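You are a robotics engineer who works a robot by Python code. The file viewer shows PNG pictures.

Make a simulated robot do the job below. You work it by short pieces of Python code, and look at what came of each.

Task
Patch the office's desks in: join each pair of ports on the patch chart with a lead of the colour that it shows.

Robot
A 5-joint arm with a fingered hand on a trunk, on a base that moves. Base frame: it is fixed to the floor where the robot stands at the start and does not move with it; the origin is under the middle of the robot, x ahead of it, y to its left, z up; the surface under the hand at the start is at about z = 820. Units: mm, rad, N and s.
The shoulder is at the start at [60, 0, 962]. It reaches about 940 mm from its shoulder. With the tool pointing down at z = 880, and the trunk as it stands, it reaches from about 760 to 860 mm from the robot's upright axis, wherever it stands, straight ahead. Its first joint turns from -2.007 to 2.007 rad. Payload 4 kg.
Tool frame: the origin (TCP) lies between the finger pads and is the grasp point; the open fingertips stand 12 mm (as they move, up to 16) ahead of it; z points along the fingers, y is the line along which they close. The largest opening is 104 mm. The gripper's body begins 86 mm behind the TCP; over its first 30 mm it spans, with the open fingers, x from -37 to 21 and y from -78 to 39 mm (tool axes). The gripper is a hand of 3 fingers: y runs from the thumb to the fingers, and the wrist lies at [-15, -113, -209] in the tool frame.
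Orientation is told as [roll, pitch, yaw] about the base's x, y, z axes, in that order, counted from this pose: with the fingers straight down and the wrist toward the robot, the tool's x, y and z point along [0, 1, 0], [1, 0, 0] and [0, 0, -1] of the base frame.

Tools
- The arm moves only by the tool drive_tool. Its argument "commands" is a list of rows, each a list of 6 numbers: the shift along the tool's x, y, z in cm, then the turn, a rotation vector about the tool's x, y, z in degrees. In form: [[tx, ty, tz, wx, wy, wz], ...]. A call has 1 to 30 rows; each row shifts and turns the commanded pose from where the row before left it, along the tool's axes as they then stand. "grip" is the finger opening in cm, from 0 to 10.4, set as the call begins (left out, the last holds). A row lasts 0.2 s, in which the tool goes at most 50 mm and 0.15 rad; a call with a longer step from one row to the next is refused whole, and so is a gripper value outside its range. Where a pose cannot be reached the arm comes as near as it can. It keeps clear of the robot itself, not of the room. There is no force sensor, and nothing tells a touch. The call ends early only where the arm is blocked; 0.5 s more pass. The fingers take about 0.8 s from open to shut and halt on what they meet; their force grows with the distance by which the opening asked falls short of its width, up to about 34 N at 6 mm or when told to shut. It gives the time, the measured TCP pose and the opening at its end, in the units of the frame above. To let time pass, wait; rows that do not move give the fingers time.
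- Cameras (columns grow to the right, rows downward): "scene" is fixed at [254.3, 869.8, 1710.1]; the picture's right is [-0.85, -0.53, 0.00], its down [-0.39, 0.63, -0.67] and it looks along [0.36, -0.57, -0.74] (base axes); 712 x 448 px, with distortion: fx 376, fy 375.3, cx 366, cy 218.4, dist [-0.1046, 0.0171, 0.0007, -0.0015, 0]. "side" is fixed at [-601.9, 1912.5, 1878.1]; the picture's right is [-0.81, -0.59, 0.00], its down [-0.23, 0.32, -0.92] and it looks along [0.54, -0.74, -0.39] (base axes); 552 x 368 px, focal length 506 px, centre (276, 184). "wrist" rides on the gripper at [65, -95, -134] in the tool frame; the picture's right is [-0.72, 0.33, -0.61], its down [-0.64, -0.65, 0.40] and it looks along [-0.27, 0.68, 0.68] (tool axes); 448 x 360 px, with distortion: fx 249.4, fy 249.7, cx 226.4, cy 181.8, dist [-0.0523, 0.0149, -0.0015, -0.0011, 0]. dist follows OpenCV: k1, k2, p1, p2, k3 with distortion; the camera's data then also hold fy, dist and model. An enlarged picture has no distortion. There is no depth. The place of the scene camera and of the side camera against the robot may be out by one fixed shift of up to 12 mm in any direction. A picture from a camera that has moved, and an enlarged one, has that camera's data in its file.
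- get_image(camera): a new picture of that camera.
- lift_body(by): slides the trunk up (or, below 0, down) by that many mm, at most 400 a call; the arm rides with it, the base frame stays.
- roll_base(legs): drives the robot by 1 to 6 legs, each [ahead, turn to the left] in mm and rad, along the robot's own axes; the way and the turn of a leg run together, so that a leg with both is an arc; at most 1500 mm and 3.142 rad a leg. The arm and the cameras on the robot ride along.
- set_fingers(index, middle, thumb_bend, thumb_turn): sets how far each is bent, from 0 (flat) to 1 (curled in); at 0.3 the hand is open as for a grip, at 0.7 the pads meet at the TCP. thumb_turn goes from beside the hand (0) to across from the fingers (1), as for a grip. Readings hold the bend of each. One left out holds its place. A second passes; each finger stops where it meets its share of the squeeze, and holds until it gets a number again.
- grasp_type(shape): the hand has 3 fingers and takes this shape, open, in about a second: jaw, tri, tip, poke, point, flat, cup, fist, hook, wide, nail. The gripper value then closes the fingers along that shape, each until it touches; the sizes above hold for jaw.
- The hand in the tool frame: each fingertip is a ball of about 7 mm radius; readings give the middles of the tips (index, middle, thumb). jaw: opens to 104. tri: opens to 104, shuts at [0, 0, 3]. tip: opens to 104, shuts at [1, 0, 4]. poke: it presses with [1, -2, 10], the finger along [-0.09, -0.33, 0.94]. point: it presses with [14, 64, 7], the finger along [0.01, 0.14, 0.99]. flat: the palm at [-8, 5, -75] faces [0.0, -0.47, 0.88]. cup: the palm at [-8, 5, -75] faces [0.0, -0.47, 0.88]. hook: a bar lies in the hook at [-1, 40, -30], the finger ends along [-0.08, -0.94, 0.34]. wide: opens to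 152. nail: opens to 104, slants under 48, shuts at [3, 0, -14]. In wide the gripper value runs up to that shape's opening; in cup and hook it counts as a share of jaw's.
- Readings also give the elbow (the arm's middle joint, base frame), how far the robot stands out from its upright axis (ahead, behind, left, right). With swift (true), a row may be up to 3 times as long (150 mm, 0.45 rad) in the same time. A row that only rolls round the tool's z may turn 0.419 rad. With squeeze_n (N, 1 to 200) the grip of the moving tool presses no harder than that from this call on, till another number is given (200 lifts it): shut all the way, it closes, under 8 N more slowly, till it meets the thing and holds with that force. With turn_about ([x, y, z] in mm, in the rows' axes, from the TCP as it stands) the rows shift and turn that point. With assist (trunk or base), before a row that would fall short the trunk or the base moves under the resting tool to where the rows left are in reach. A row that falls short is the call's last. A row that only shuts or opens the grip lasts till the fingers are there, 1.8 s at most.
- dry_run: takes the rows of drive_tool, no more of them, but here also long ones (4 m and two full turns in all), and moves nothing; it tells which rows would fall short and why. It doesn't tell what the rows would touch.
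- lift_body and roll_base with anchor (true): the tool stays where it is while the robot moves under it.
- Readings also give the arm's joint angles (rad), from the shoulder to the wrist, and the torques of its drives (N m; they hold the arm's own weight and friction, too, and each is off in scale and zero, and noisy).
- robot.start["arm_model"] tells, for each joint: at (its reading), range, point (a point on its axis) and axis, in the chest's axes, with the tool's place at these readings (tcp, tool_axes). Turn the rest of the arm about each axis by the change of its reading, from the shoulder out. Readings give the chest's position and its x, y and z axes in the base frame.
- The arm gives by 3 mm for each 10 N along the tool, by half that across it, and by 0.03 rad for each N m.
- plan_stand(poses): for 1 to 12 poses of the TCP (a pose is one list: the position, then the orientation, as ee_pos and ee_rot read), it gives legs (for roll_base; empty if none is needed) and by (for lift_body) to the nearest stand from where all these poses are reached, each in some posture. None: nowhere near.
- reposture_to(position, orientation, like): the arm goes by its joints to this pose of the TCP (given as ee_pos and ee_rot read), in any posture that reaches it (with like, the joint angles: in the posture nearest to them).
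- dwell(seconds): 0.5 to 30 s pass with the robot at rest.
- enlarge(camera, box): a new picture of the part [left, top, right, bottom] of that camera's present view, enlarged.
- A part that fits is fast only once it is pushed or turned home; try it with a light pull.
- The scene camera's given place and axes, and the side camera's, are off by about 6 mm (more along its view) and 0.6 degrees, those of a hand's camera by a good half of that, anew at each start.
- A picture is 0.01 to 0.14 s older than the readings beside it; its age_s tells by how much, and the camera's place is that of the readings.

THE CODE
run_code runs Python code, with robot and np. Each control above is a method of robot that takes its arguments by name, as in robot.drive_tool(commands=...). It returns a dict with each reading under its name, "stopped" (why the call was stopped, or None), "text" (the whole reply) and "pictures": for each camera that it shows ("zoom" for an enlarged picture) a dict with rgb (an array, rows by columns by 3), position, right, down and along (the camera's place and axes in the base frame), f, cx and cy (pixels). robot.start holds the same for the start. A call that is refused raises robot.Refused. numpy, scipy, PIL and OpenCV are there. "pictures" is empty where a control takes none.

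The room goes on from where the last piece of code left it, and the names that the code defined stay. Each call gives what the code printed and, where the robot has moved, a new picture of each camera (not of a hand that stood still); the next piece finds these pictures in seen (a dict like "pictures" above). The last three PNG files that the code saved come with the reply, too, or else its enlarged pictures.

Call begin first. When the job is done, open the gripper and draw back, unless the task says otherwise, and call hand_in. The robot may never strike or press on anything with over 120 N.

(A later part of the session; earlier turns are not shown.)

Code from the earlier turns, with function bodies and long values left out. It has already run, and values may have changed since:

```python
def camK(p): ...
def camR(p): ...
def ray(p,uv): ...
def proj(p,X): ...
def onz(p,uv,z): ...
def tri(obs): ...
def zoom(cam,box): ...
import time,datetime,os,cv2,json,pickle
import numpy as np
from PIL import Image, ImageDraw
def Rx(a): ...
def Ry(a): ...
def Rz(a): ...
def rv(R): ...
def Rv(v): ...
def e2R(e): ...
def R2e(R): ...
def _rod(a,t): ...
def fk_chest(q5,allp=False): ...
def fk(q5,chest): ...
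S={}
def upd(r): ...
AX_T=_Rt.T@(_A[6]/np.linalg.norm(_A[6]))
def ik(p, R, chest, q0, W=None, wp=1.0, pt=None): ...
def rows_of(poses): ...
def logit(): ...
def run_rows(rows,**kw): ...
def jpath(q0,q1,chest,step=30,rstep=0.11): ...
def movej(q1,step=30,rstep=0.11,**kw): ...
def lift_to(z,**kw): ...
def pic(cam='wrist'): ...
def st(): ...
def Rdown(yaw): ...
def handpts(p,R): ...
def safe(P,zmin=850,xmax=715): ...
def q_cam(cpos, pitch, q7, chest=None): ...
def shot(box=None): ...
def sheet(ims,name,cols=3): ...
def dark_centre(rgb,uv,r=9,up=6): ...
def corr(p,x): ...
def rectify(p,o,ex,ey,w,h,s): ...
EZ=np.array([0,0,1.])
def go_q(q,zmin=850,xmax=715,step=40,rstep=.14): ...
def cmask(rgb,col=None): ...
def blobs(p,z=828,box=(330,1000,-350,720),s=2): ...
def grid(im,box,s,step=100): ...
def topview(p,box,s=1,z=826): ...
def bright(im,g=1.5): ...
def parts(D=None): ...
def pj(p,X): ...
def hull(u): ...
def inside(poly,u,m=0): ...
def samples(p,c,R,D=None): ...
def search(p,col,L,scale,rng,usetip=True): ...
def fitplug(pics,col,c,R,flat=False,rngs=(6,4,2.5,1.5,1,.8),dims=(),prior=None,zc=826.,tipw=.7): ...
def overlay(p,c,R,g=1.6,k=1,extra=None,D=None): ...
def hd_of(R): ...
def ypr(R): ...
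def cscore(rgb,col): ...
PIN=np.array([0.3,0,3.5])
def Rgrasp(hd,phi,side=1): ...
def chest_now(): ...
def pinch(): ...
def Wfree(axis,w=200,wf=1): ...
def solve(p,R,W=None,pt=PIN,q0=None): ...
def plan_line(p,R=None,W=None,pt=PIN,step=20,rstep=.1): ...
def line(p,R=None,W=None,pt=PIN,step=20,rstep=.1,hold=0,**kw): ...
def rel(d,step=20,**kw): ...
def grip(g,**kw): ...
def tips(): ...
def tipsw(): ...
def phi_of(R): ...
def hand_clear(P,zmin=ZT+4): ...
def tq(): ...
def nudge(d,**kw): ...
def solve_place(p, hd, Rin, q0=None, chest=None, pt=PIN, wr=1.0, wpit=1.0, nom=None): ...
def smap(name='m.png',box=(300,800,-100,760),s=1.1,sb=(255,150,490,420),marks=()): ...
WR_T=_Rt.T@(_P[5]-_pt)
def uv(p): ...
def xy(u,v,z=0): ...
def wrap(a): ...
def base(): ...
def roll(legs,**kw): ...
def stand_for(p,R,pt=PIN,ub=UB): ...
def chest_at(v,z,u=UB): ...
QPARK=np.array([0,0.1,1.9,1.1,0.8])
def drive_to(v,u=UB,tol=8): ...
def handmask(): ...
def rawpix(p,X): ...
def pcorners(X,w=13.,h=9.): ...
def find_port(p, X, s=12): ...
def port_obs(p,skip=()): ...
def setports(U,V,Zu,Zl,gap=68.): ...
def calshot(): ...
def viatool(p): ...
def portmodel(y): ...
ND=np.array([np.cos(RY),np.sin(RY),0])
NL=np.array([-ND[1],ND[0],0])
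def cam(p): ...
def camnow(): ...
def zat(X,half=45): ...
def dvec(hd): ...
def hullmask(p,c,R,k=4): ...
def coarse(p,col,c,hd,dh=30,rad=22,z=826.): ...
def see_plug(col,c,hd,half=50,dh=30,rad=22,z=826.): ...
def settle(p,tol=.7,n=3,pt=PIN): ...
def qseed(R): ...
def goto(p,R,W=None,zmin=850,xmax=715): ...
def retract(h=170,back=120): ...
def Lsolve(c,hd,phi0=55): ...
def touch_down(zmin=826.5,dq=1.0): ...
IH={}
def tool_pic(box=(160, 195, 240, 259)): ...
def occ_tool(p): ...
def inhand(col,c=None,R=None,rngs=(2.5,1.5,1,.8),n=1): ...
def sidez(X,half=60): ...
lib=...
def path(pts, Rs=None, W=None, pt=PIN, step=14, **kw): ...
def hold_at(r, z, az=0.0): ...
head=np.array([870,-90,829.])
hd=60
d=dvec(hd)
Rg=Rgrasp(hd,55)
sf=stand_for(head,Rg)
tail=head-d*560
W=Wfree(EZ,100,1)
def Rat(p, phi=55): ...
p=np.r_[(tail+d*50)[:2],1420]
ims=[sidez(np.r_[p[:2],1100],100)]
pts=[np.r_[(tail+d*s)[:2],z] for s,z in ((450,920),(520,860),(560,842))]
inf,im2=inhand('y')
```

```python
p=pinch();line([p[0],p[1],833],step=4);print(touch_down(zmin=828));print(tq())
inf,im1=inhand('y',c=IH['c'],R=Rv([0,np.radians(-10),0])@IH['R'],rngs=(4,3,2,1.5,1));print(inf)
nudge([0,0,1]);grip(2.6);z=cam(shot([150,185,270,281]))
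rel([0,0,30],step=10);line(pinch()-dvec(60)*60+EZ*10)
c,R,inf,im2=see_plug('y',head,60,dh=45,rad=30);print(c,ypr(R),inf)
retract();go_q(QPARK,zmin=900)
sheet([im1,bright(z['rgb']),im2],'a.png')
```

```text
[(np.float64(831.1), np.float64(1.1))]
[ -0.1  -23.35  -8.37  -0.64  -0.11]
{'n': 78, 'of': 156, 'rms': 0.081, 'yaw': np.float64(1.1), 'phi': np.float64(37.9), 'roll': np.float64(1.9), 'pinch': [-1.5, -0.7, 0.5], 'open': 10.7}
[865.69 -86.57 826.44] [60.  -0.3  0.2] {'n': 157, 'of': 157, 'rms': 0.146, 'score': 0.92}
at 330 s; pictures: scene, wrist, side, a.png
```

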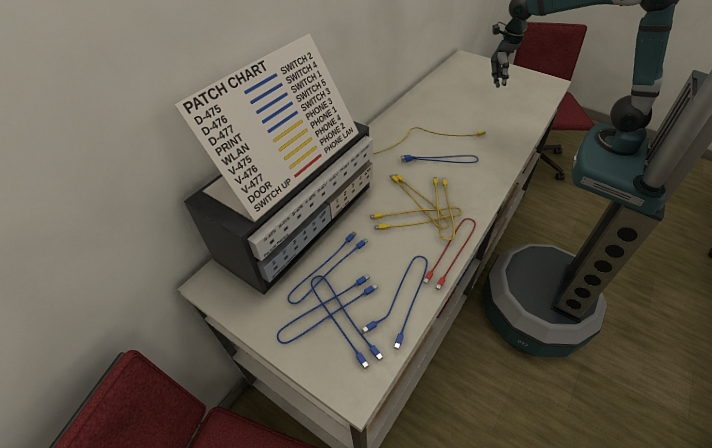

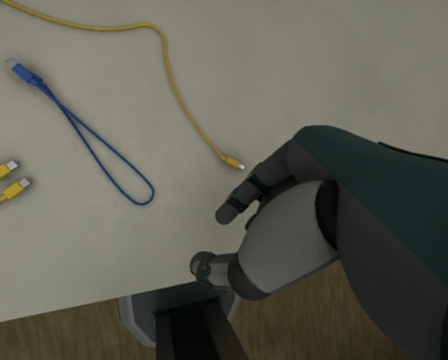

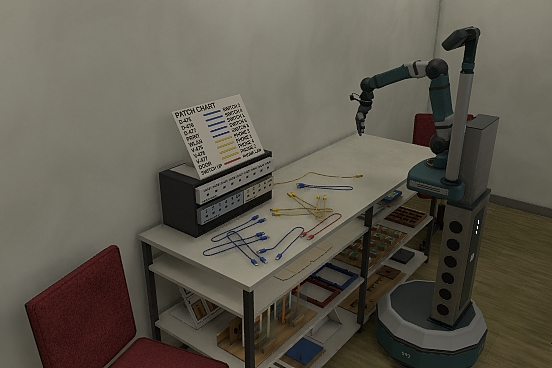

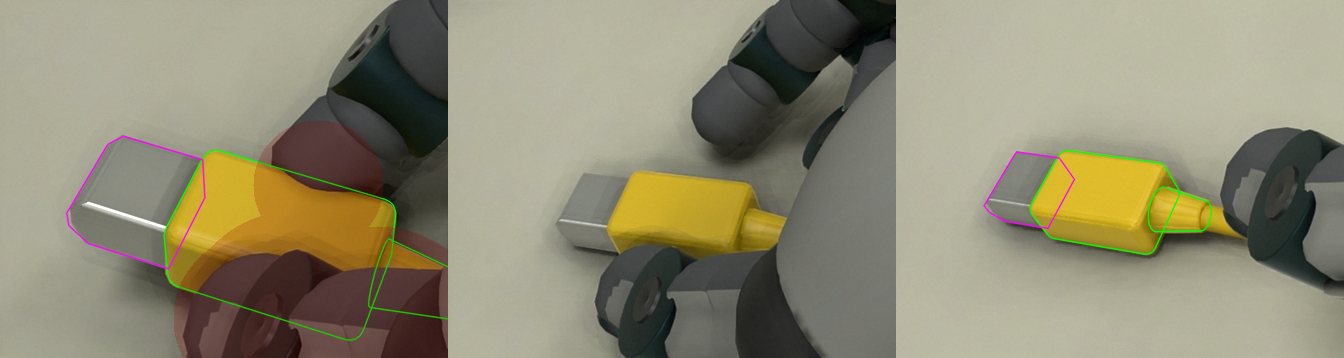

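```python
smap('a.png',box=(360,760,220,700),s=1.8,sb=(270,225,440,380))
smap('b.png',box=(360,780,-300,320),s=1.6,sb=(360,135,490,295))
```

```text
at 330 s; pictures: a.png, b.png
```

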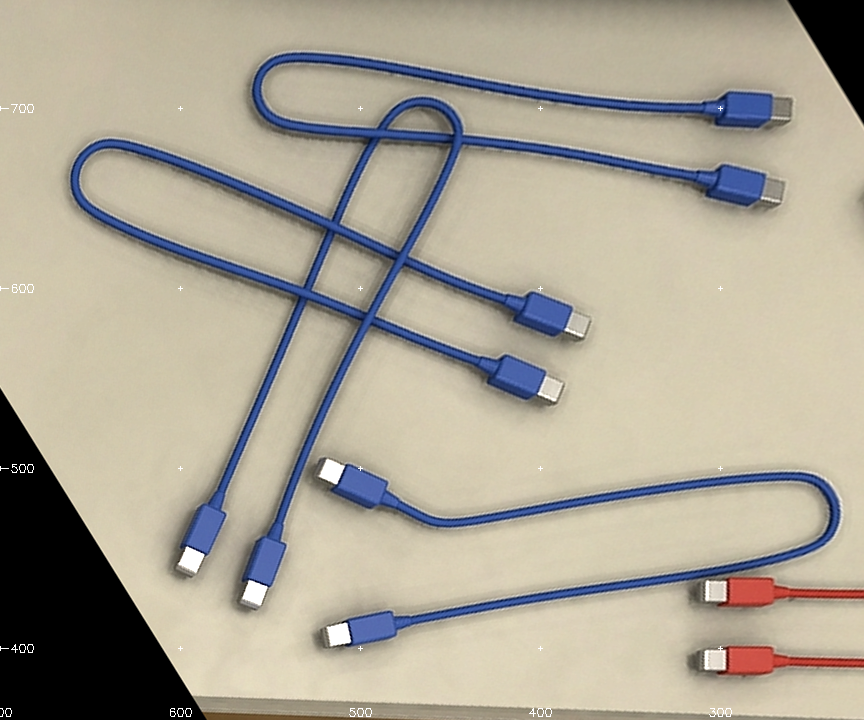

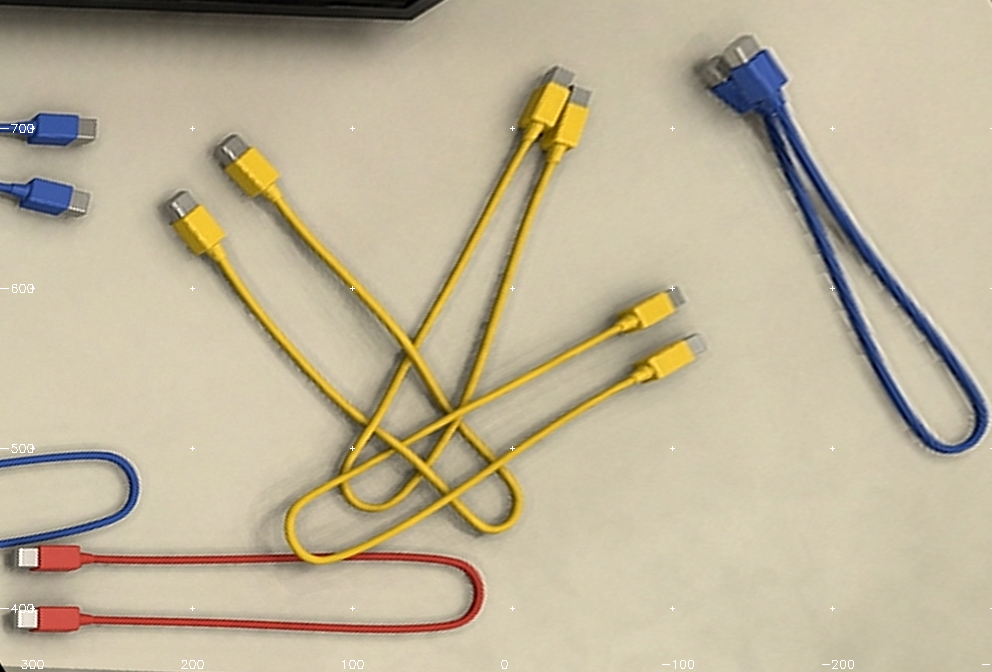

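```python
lib=r'''
def grasp_at(c,hd,side,chest):
    sh=chest[:3]+60*dvec(np.degrees(chest[3]));best=None
    for ph in np.arange(-62,66,1.):
        R=Rgrasp(hd,ph,side);w=c-R@PIN+R@WR_T;a=R@AX_T;e=abs(wrap(np.arctan2(w[1]-sh[1],w[0]-sh[0])-np.arctan2(a[1],a[0])))
        if best is None or e<best[0]: best=(e,ph,np.hypot(*(w-sh)[:2]),w[2]-sh[2])
    return best
def rack_clear(p,R,m=18):
    H=handpts(p-R@PIN,R);H=np.r_[H,H[-1:]+ND*50];U=H@ND;V=H@NL
    return not ((V>75)&(V<615)&(U>742-m)&(H[:,2]>860)).any()
def plan_pick(c,hd,sides=(1,-1),ph0=20,rng=None):
    out=[];v0=base()[1]
    for side in sides:
        lo,hi=rng or ((-25,58) if side==1 else (-50,35))
        for v in np.r_[v0,np.arange(-1000,1090,20.)]:
            e,ph,dist,dz=grasp_at(c,hd,side,chest_at(v,1060))
            if e<.012 and lo<=ph<=hi and 300<dist<655 and rack_clear(c,Rgrasp(hd,ph,side)):
                out.append((abs(ph-ph0*side)+abs(v-v0)*.02+(12 if v!=v0 else 0)+(side<0)*5,round(float(v)),side,float(ph),round(dist)))
    return sorted(out)[0] if out else None
def Gsolve(c,hd,side):
    e,ph,dist,dz=grasp_at(c,hd,side,S['chest']);Rg=Rgrasp(hd,ph,side)
    q,ep,er=solve(c,Rg,Wfree(Rg[:,1],400,3),q0=qseed(Rg));cc,dR=chest_now();B=fk(q,cc)[1]@dR
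    assert np.linalg.norm(ep)<1,('reach',ep)
    yerr=np.degrees(np.arcsin(B[:,1]@dvec(hd)))
    return B,round(float(np.degrees(np.arctan2(B[:,2]@dvec(hd),-B[2,2]))),1),round(float(yerr),1)
def hover(col,c,hd,side,op=2.7,z=826.,**kw):
    c=np.array([c[0],c[1],z]);B,ph,ye=Gsolve(c,hd,side);W=Wfree(B[:,1],100,20);h=c-side*dvec(hd)*48+EZ*32
    if abs(S['r']['opening']-op*10)>3: grip(op)
    if np.linalg.norm(pinch()-h)>90:
        a=B@AX_T;a[2]=0;goto(h-a*60+EZ*120,B,W,xmax=730)
    line(h,B,W,step=22)
    c,R,inf,im=see_plug(col,c,hd,z=z,**kw);hd=hd_of(R)
    B,ph,ye=Gsolve(c,hd,side);print('plug',c,ypr(R),inf,'phi',ph,'yawerr',ye)
    return c,R,inf,im,ph
def take(col,c,R,side,back=0.5,sq=34,zlow=None,lat=0):
    hd=hd_of(R);g=c-dvec(hd)*back+dvec(hd+90)*lat;B,ph,ye=Gsolve(g,hd,side);z0=c[2]+6.5 if zlow is None else zlow+3
    line(np.r_[g[:2],z0+18],B);line(np.r_[g[:2],z0],B,step=8);settle(np.r_[g[:2],z0],tol=1.,n=2)
    lg=touch_down(zmin=827.5 if zlow is None else zlow)
    if lg[-1][1]>1: nudge([0,0,.9])
    z=cam(shot([150,185,270,281]))
    IH.update(c=S['R'].T@(c-S['p']),R=S['R'].T@R,col=col,side=side)
    grip(0,squeeze_n=sq);print('touch',[float(v) for v in lg[-1]],'phi',ph,'open',S['r']['opening'])
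    return overlay(z,c,R)
def held(): return 7<S['r']['opening']<17
def soft(pts,step=16,w=30):
    # move through points; the hand swings with the arm, tilt kept as far as it can be
    sh=S['chest'][:3]+60*dvec(np.degrees(S['chest'][3]));az=lambda p:np.arctan2(p[1]-sh[1],p[0]-sh[0]);a0=az(pinch())
    return path(pts,[Rz(wrap(az(p)-a0))@S['R'] for p in pts],Wfree(EZ,w,1),step=step)
def hoist(z=1470):
    while pinch()[2]<z-5:
        dz=min(z-pinch()[2],1270-S['chest'][2],110)
        if dz>5: upd(robot.lift_body(by=float(dz)))
        else: soft([np.r_[pinch()[:2],z]])
def lay(head,hd,tail):
    head=np.r_[head[:2],833.];tail=np.r_[tail[:2],0.];Rin=IH['R'];best=None
    for v in head[1]+np.arange(-330,120,55.):
        ch=chest_at(v+uv(head)[1]-head[1],1130);q,e,err,B=solve_place(head,hd,Rin,chest=ch)
        cost=np.hypot(e[1],e[2]*1.3)+err*20+abs(wrap(np.radians(e[0]-hd)))*200+max(0,np.hypot(*(tail-ch[:3])[:2])-760)*.3
        if best is None or cost<best[0]: best=(cost,v+uv(head)[1]-head[1],e)
    print('lay stand',round(best[1]),best[2])
    hold_at(560,1470);drive_to(best[1],tol=30)
    ch=S['chest'].copy();ch[2]=1130;q,e,err,B=solve_place(head,hd,Rin,chest=ch)
    sh=ch[:3]+60*dvec(np.degrees(ch[3]));az=lambda p:np.arctan2(p[1]-sh[1],p[0]-sh[0]);Rf=lambda p:Rz(az(p)-az(head))@B
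    d=dvec(hd);mid=head-d*200;P=lambda t,z:np.r_[((1-t)**2*tail+2*t*(1-t)*mid+t*t*head)[:2],z]
    p=P(.02,1450);q1,ep,er=solve(p,Rf(p),np.eye(3)*30,q0=np.r_[-wrap(az(p)-ch[3]),.6,1.2,q[1]+q[2]+q[3]-1.8,q[4]]);assert np.linalg.norm(ep)<3
    qs,PP=jpath(S['q'],q1,S['chest']);assert min(a[2] for a,_ in PP)>1400 and safe(PP),'swing'
    movej(q1,step=18,rstep=.09);upd(robot.dwell(seconds=1.5));assert held()
    pts=[P(.08,1380),P(.2,1270)];path(pts,[Rf(p) for p in pts],np.eye(3)*30);lift_to(1130)
    pts=[P(.42,1040),P(.65,920),P(.85,865),P(1,848)];path(pts,[Rf(p) for p in pts],np.eye(3)*30)
    zl=tipsw()[[0,2],2].min();rel([0,0,833-zl],step=5)
    lg=touch_down(zmin=pinch()[2]-3.2);grip(2.6);rel([0,0,30],step=10)
    a=S['R']@AX_T;a[2]=0;soft([pinch()-a*60+EZ*140],step=30)
'''
open('lib10.py','w').write(lib);exec(lib)
c=np.array([412,491,826.]);hd=99
pl=plan_pick(c,hd);print(pl)
lift_to(1060);go_q(QPARK,zmin=900);drive_to(pl[1],tol=20)
c,R,inf,im,ph=hover('b',c,hd,pl[2])
assert inf['score']>.6 and inf['rms']<.3
im2=take('b',c,R,pl[2]);assert held()
rel([0,0,30],step=10);soft([[480,420,1000],[500,350,1250]]);hoist()
sheet([im,im2],'a.png')
```

```text
(np.float64(36.515843284497045), 120, 1, 35.0, 309)
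plug [411.26 495.04 826.4 ] [101.6   0.    0.1] {'n': 159, 'of': 163, 'rms': 0.13, 'score': 0.92} phi 32.3 yawerr 0.0
touch [831.5, 1.1] phi 32.2 open 6.1
Traceback (most recent call last):
  File "code37", line 80, in <module>
    im2=take('b',c,R,pl[2]);assert held()
                                   ~~~~^^
AssertionError
at 359 s; pictures: scene, wrist, side, 321_zoom.png, 326_zoom.png
```

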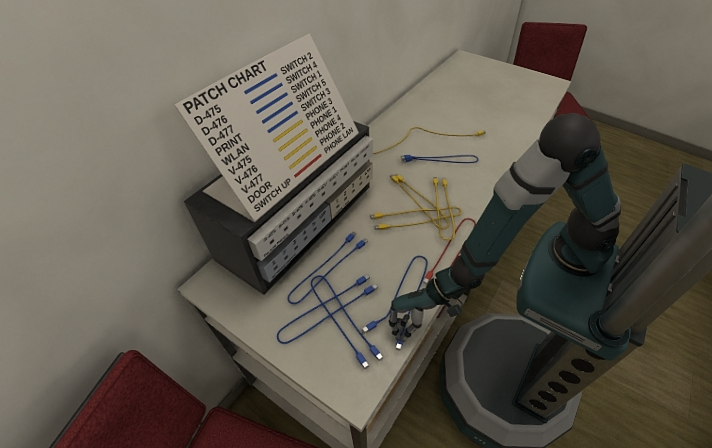

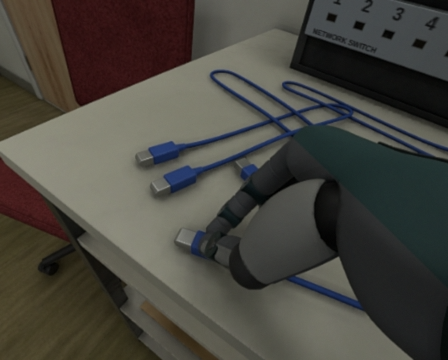

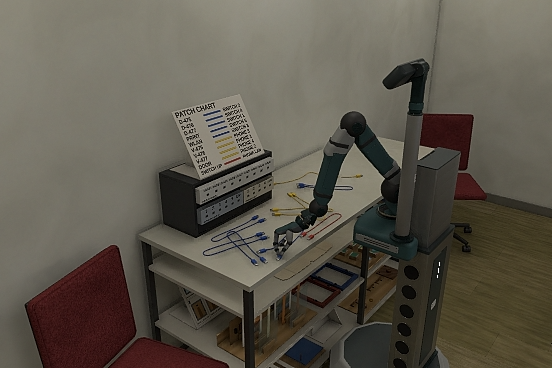

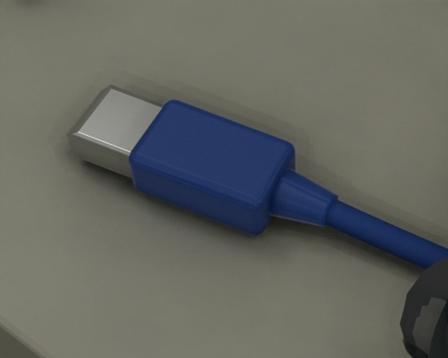

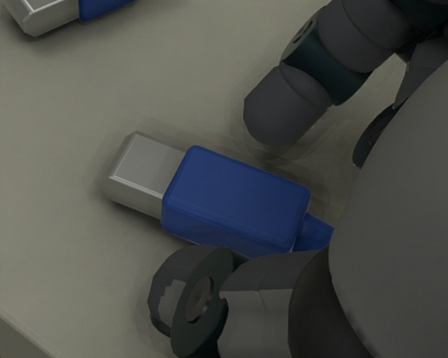

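```python
lib=r'''
def touch_down(zmin=829.4,dq=2.6):
    t0=tq()[1];log=[]
    for k in range(10):
        z=pinch()[2];nudge([0,0,-float(np.clip(z-zmin+.6,.8,1.5))]);z=pinch()[2];d=tq()[1]-t0;log.append((round(z,1),round(d,1)))
        if d>dq or z<zmin: break
    return log
def take(col,c,R,side,back=0.5,sq=30,zlow=829.3,lat=0):
    hd=hd_of(R);g=c-dvec(hd)*back+dvec(hd+90)*lat;B,ph,ye=Gsolve(g,hd,side);z0=zlow+3
    line(np.r_[g[:2],z0+18],B);line(np.r_[g[:2],z0],B,step=8);settle(np.r_[g[:2],z0],tol=1.,n=2)
    lg=touch_down(zmin=zlow)
    if lg[-1][1]>2: nudge([0,0,.9])
    z=cam(shot([150,185,270,281]))
    IH.update(c=S['R'].T@(c-S['p']),R=S['R'].T@R,col=col,side=side)
    grip(0,squeeze_n=sq);print('touch',[float(v) for v in lg[-1]],'phi',ph,'open',S['r']['opening'])
    return overlay(z,c,R)
def held(): return 8<S['r']['opening']<17
'''
open('lib10.py','a').write(lib);exec(lib)
grip(2.7);rel([0,0,25],step=10)
c,R,inf,im,ph=hover('b',c,101,1)
assert inf['score']>.6 and inf['rms']<.3
im2=take('b',c,R,1);sheet([im,im2],'a.png');assert held()
rel([0,0,30],step=10);soft([[480,420,1000],[500,350,1250]]);hoist()
```

```text
plug [407.65 494.27 826.35] [102.8   0.2   0.1] {'n': 159, 'of': 163, 'rms': 0.117, 'score': 0.93} phi 31.5 yawerr 0.0
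touch [828.1, 0.7] phi 31.5 open 14.3
at 381 s; pictures: scene, wrist, side, a.png
```

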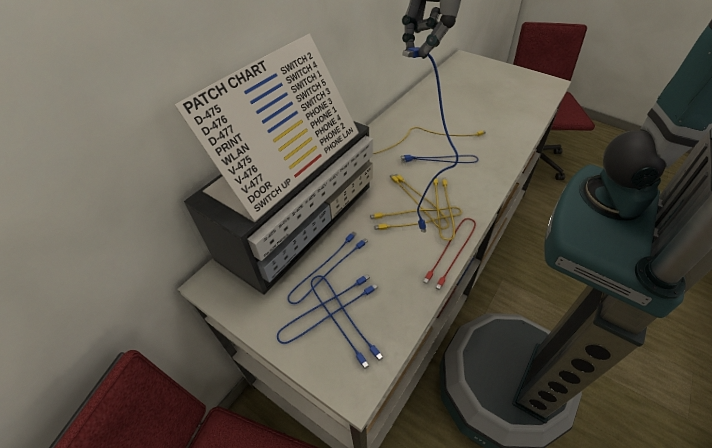

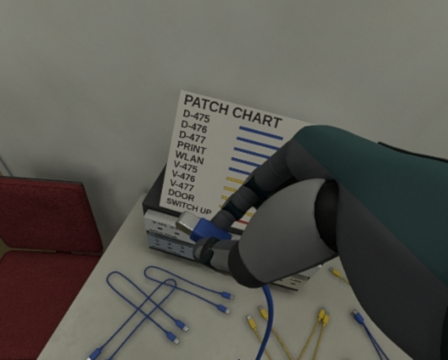

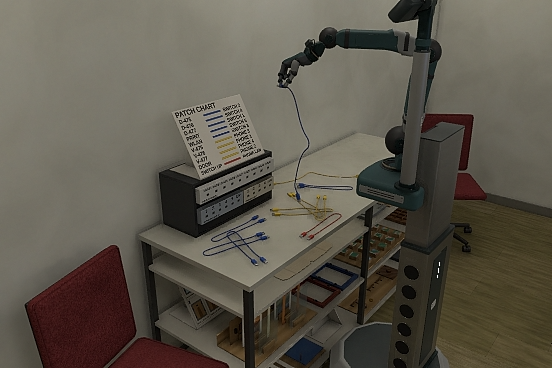

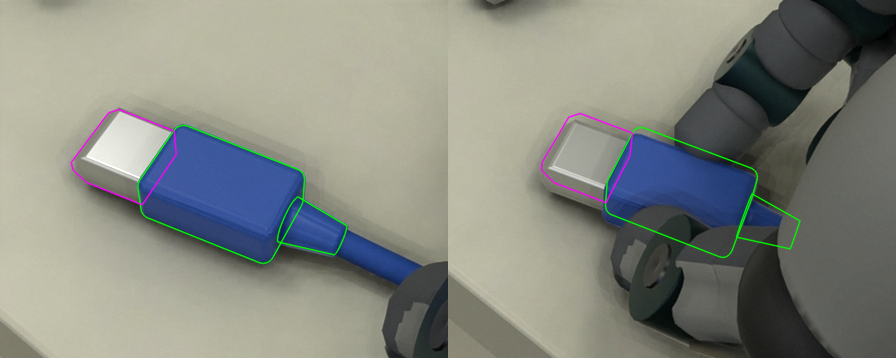

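```python
print(tips(),S['r']['opening'],S['r']['bend'])
def stmap(name='b.png'): return smap(name,box=(300,950,-1250,50),s=.7,sb=(365,40,580,200))
t0=time.time()
lay(np.array([770,-600.]),70,np.array([720,-1130.]));print(time.time()-t0,tips(),S['r']['opening'])
go_q(QPARK,zmin=900);stmap()
```

```text
[[  0.7  12.4   3. ]
 [ -9.1  -1.9 -58.7]
 [  3.2 -12.    3.8]] 12.2 [0.66, 1.0, 0.66, 1.0]
lay stand -843 [70.  -1.6  1.2]
93.5175154209137 [[ -0.3  20.9   3.9]
 [ -9.6  -4.7 -47.6]
 [ -0.8 -21.3   2.5]] 24.5
at 451 s; pictures: scene, wrist, side, b.png
```

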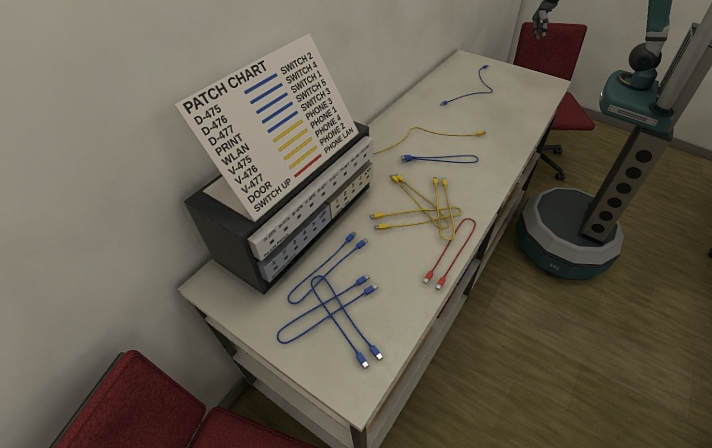

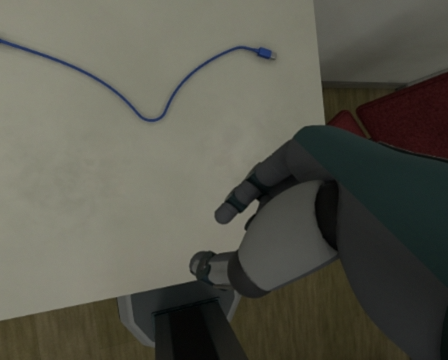

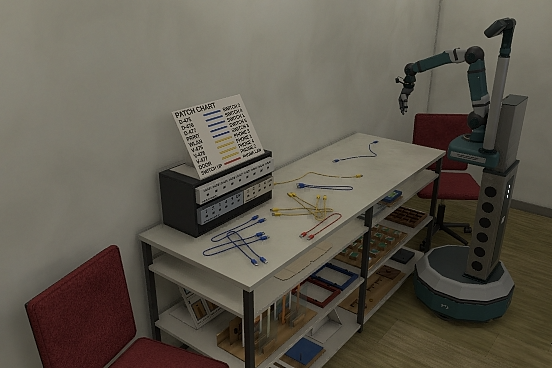

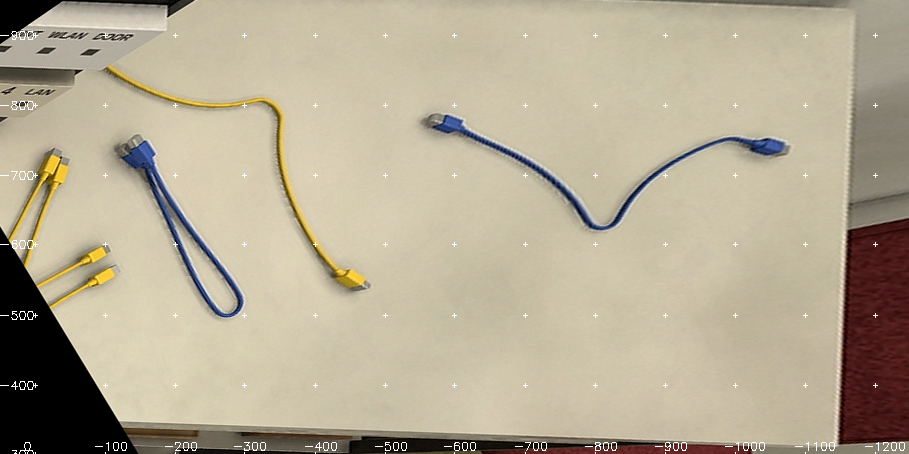

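```python
def fetch(col,c,hd,sides=(1,-1),ph0=20,rng=None,**kw):
    c=np.array([c[0],c[1],826.]);pl=plan_pick(c,hd,sides,ph0,rng);print(pl)
    if abs(pl[1]-base()[1])>20:
        go_q(QPARK,zmin=900);lift_to(1100);drive_to(pl[1],tol=20)
    c,R,inf,im,ph=hover(col,c,hd,pl[2],**kw);sheet([im],'a.png')
    assert inf['score']>.6 and inf['rms']<.3
    im2=take(col,c,R,pl[2]);sheet([im,im2],'a.png');assert held()
    rel([0,0,20],step=8);return c,hd_of(R)
c,hd=fetch('b',(550,414),-108)
soft([c+dvec(hd)*100+EZ*35,c+dvec(hd)*200+EZ*70],step=12)
Image.fromarray(bright(zoom('scene',[265,200,465,390])['rgb'])).save('b.png')
```

```text
(np.float64(46.81482843721034), 280, -1, -27.0, 301)
plug [550.89 411.64 826.33] [-113.4    0.1   -0.1] {'n': 139, 'of': 142, 'rms': 0.12, 'score': 0.92} phi -33.4 yawerr -0.0
touch [828.7, 1.2] phi -33.5 open 17.3
Traceback (most recent call last):
  File "code40", line 9, in <module>
    c,hd=fetch('b',(550,414),-108)
         ~~~~~^^^^^^^^^^^^^^^^^^^^
  File "code40", line 7, in fetch
    im2=take(col,c,R,pl[2]);sheet([im,im2],'a.png');assert held()
                                                           ~~~~^^
AssertionError
at 484 s; pictures: scene, wrist, side, a.png
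```

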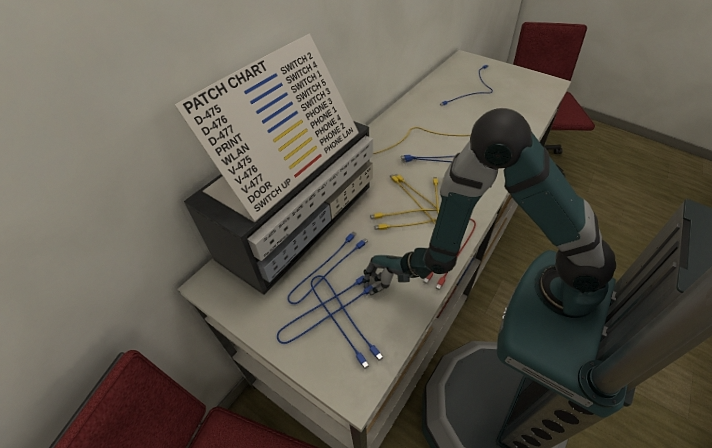

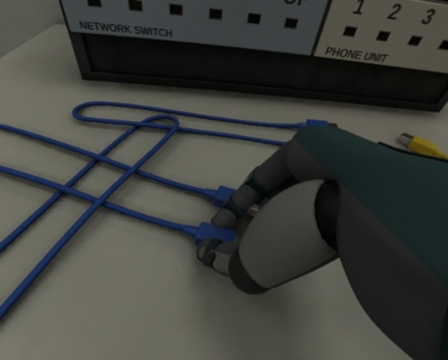

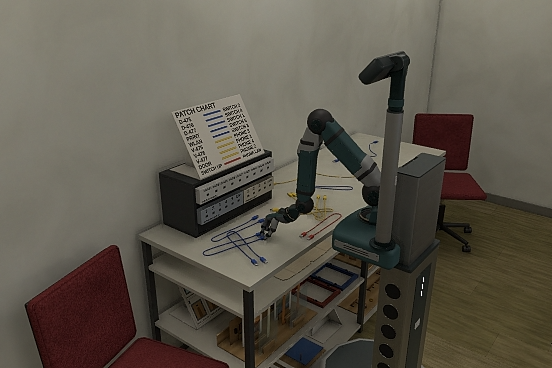

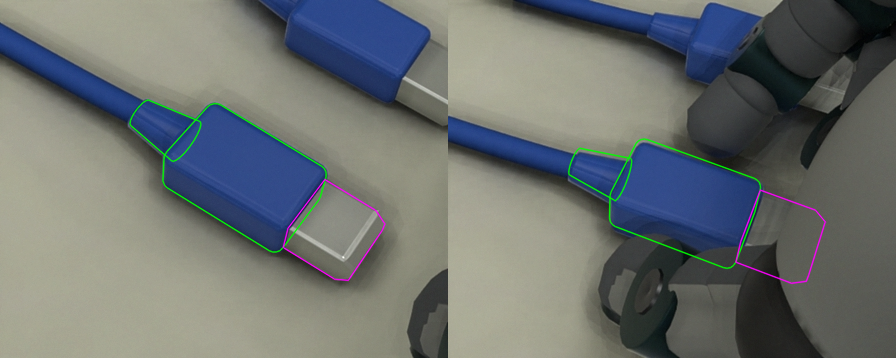

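```python
lib=r'''
def held():
    if not 8<S['r']['opening']<14.5: upd(robot.dwell(seconds=.8))
    return 8<S['r']['opening']<16
'''
open('lib10.py','a').write(lib);exec(lib)
print(held(),S['r']['opening'],tips());assert held()
c=np.array([551,412,826.]);hd=-113
rel([0,0,15],step=8)
soft([c+dvec(hd)*100+EZ*35,c+dvec(hd+8)*200+EZ*70],step=12)
Image.fromarray(bright(zoom('scene',[265,200,465,390])['rgb'])).save('b.png')
```

```text
False 16.5 [[  1.5  11.8   2. ]
 [ -8.5  -3.7 -58.4]
 [  0.6 -11.4   0.8]]
Traceback (most recent call last):
  File "code41", line 7, in <module>
    print(held(),S['r']['opening'],tips());assert held()
                                                  ~~~~^^
AssertionError
at 486 s; pictures: scene, wrist, side
```

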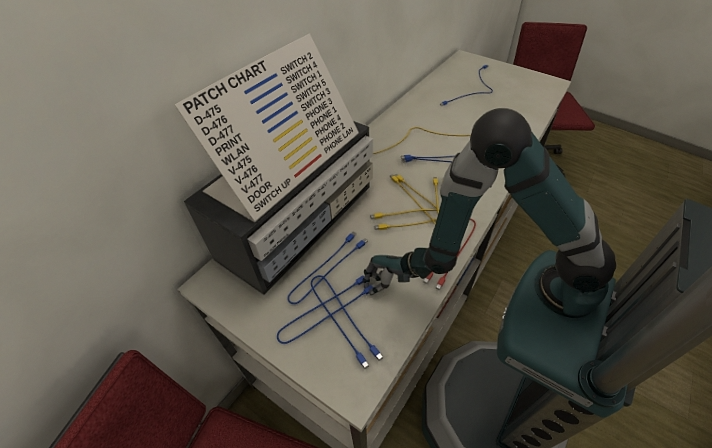

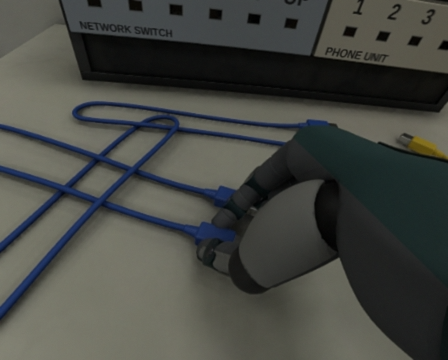

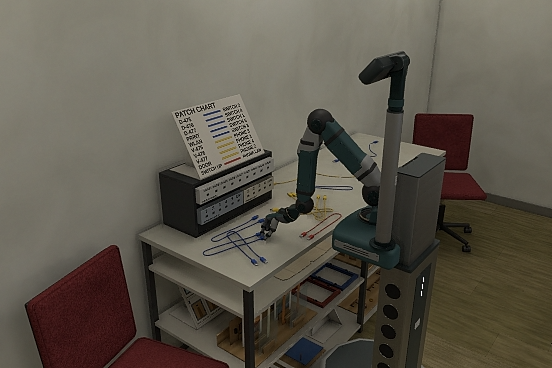

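```python
lib=r'''
def tipd(): T=tips();return round(float(np.linalg.norm(T[0]-T[2])),1)
def held(): return 19.5<tipd()<28
'''
open('lib10.py','a').write(lib);exec(lib)
rel([0,0,15],step=8);print(tipd(),S['r']['opening'])
soft([c+dvec(hd)*100+EZ*35,c+dvec(hd+8)*200+EZ*70],step=12)
Image.fromarray(bright(zoom('scene',[265,200,465,390])['rgb'])).save('b.png')
```

```text
25.8 17.2
at 493 s; pictures: scene, wrist, side, b.png
```

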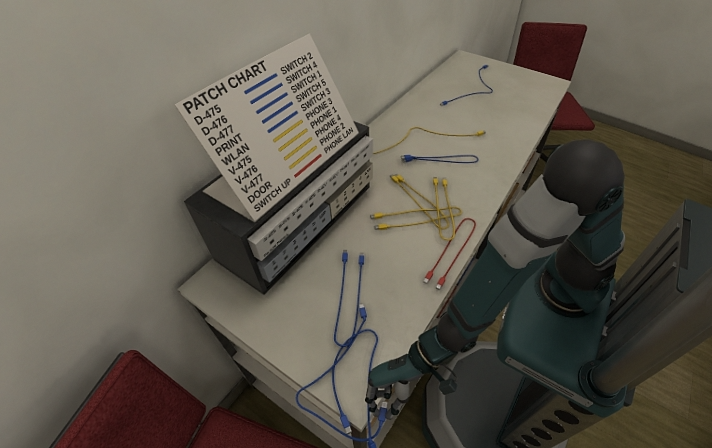

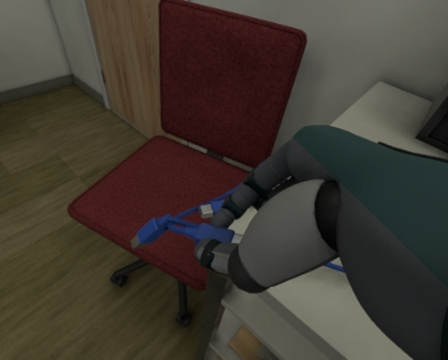

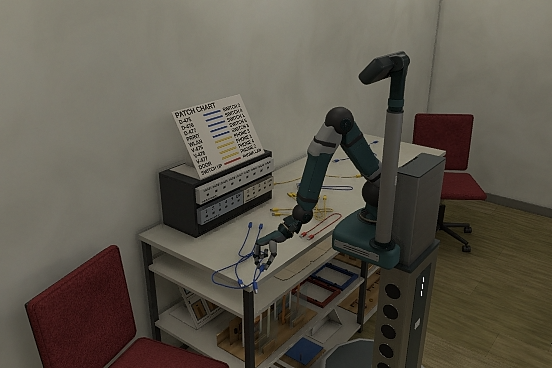

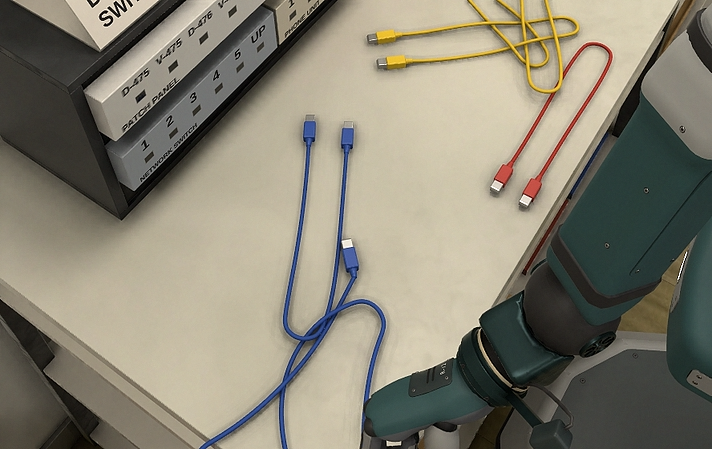

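```python
st();print(tipd())
sheet([bright(zoom('scene',[280,320,430,448])['rgb']),bright(zoom('side',[200,215,300,305])['rgb'])],'a.png')
```

```text
p [349.1 683.5 897. ] e [0.58, 0.001, 0.345] q [-1.014, 0.428, 2.449, -0.572, 0.829] chest [55.2, 276.3, 1103.9, -0.042] open 17.4 t 493.0
24.3
at 496 s; pictures: a.png
```

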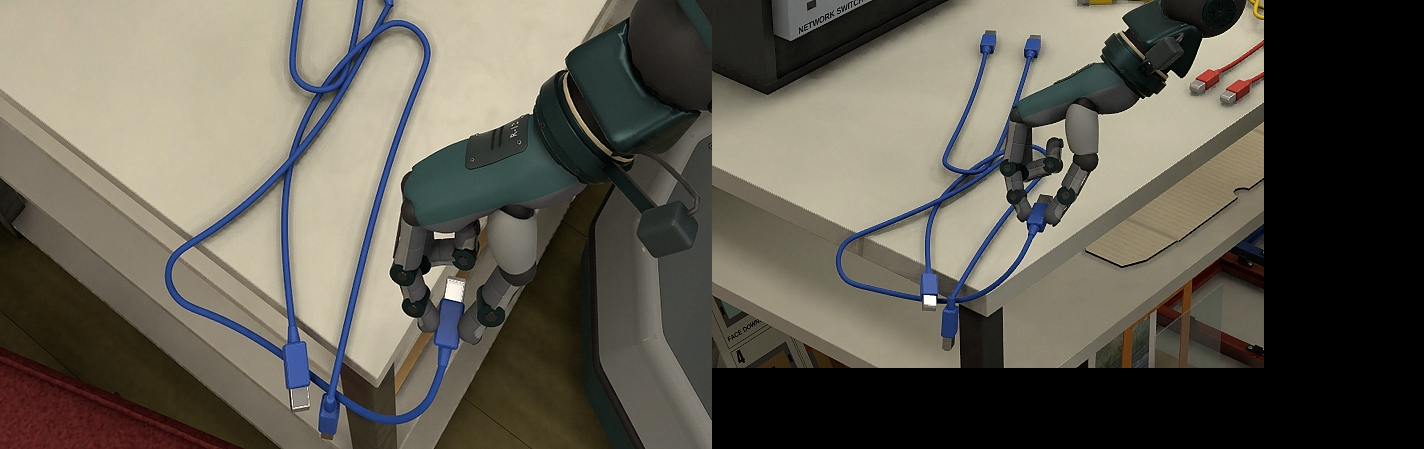

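```python
ims=[]
for pts in ([[385,600,885],[420,520,880]],[[460,440,880]]):
    soft(pts,step=8);ims.append(bright(zoom('side',[200,215,300,305])['rgb']))
sheet(ims,'a.png')
```

```text
at 504 s; pictures: scene, wrist, side, a.png
```

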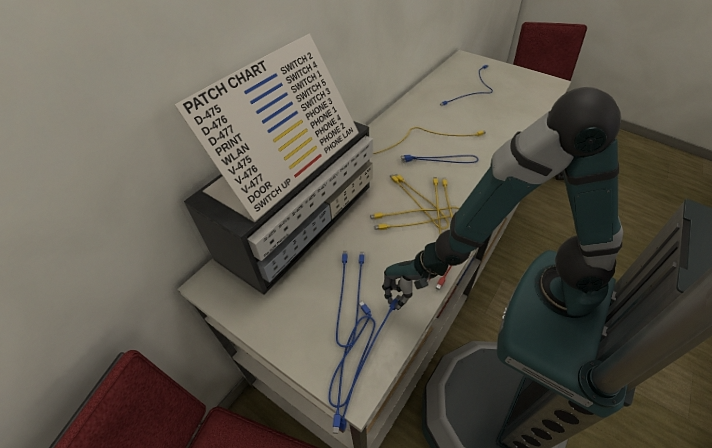

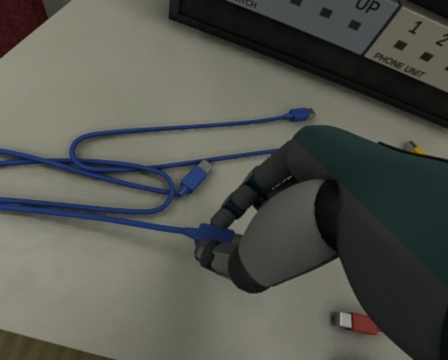

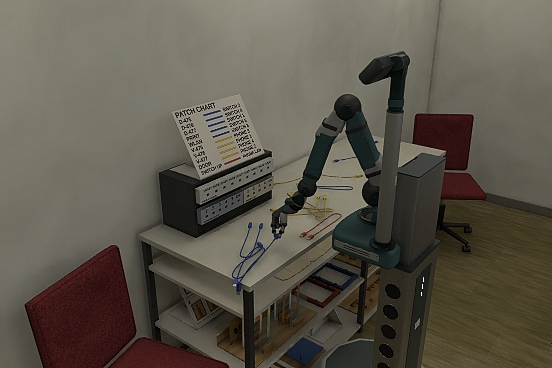

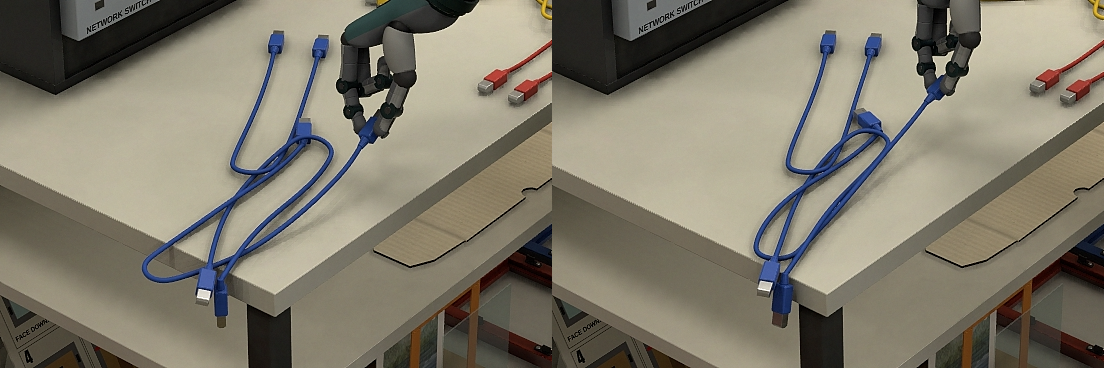

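```python
ims=[]
for pts in ([[490,360,875]],[[520,270,880]],[[540,180,890]]):
    soft(pts,step=8);ims.append(bright(zoom('side',[205,205,315,300])['rgb']))
sheet(ims,'a.png');print(tipd())
```

```text
24.2
at 513 s; pictures: scene, wrist, side, a.png
```

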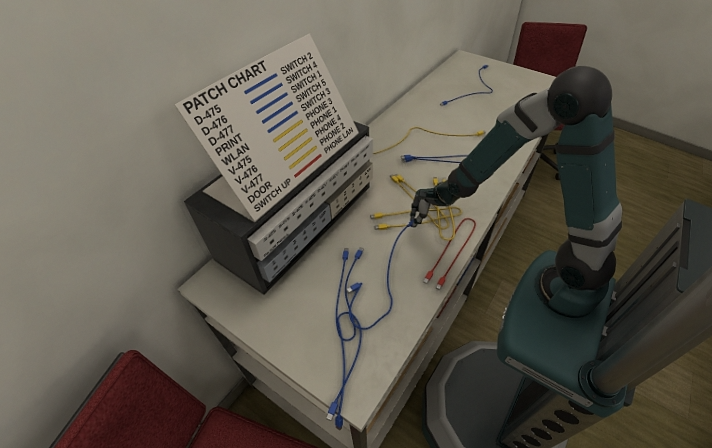

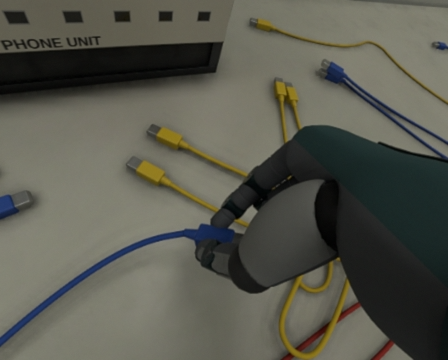

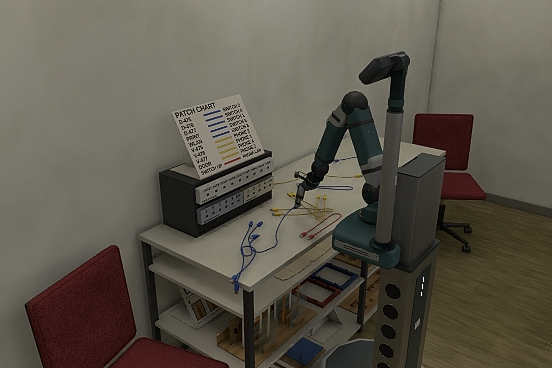

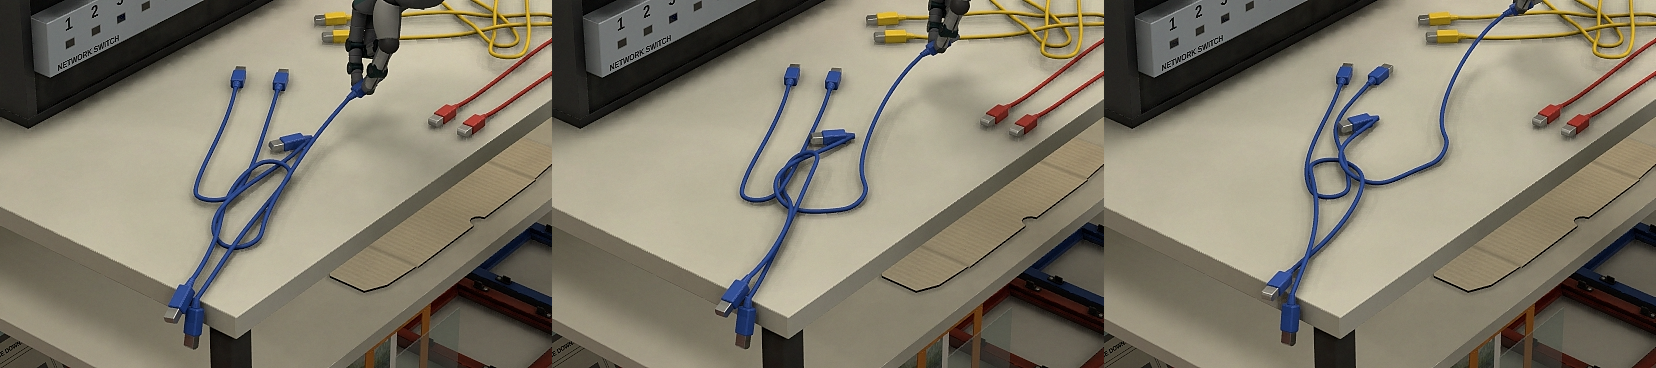

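```python
sheet([bright(zoom('scene',[315,265,400,350])['rgb']),bright(zoom('side',[228,215,288,265])['rgb'])],'a.png')
```

```text
at 513 s; pictures: a.png
```

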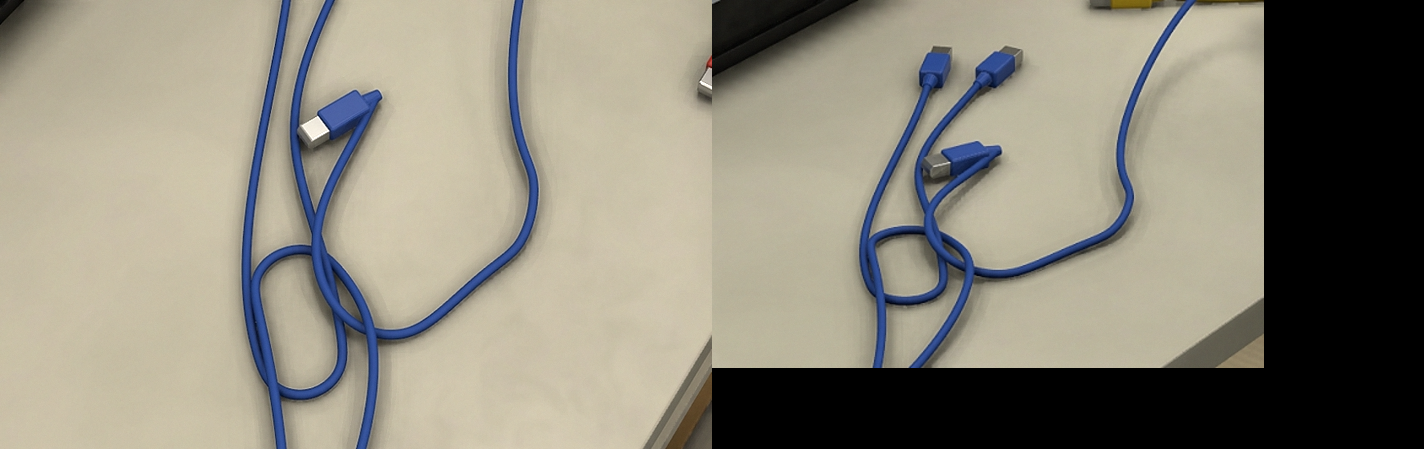

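```python
ims=[]
for pts in ([[560,90,895]],[[580,0,900]],[[600,-90,910]]):
    soft(pts,step=8);ims.append(bright(zoom('side',[215,195,325,295])['rgb']))
sheet(ims,'a.png');print(tipd())
```

```text
24.4
at 523 s; pictures: scene, wrist, side, a.png
```

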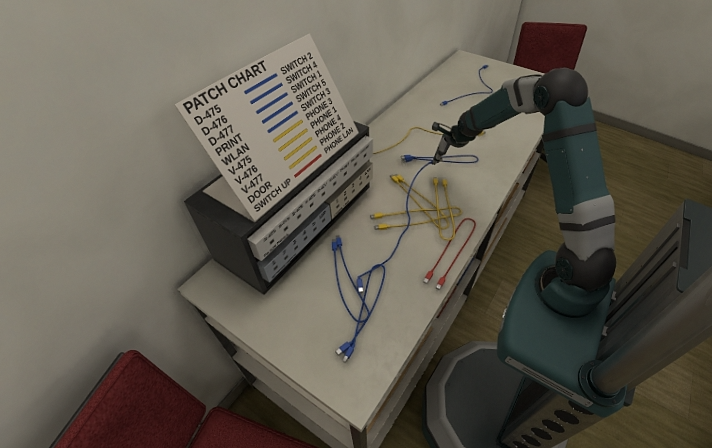

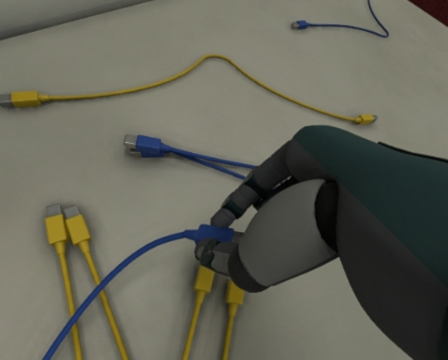

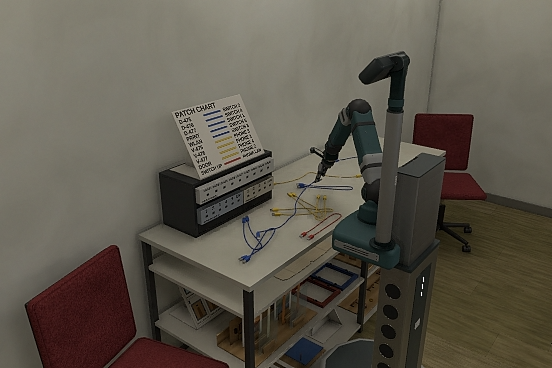

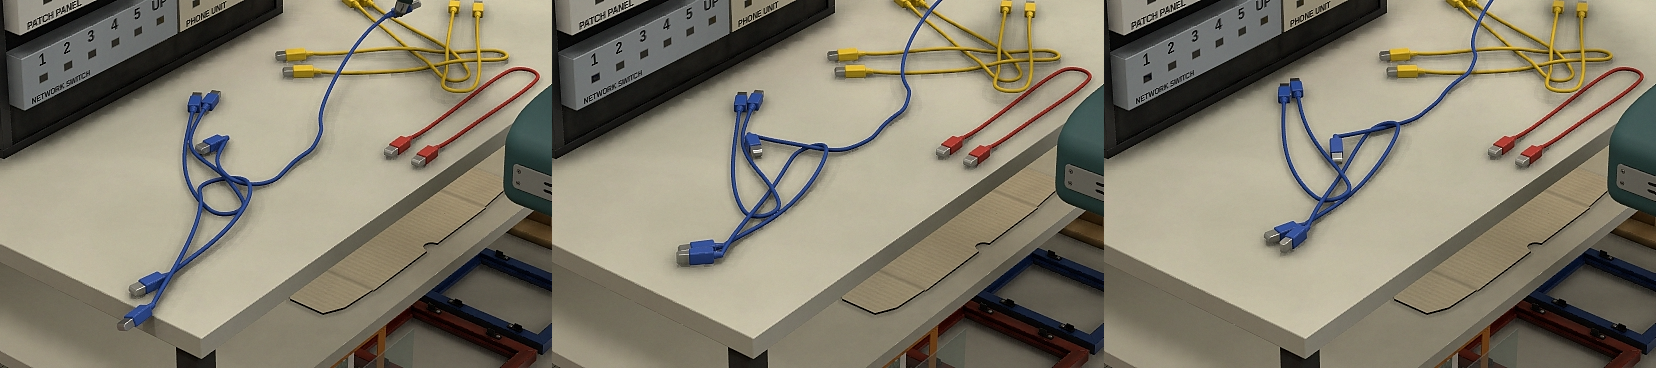

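```python
ims=[]
soft([[580,50,1050],[560,230,1200],[555,330,1290]],step=14);ims.append(sidez([540,400,950],80))
for z in (1380,1470):
    hoist(z);ims.append(sidez([540,400,950],80))
sheet(ims,'a.png');print(tipd())
```

```text
24.0
at 537 s; pictures: scene, wrist, side, a.png
```

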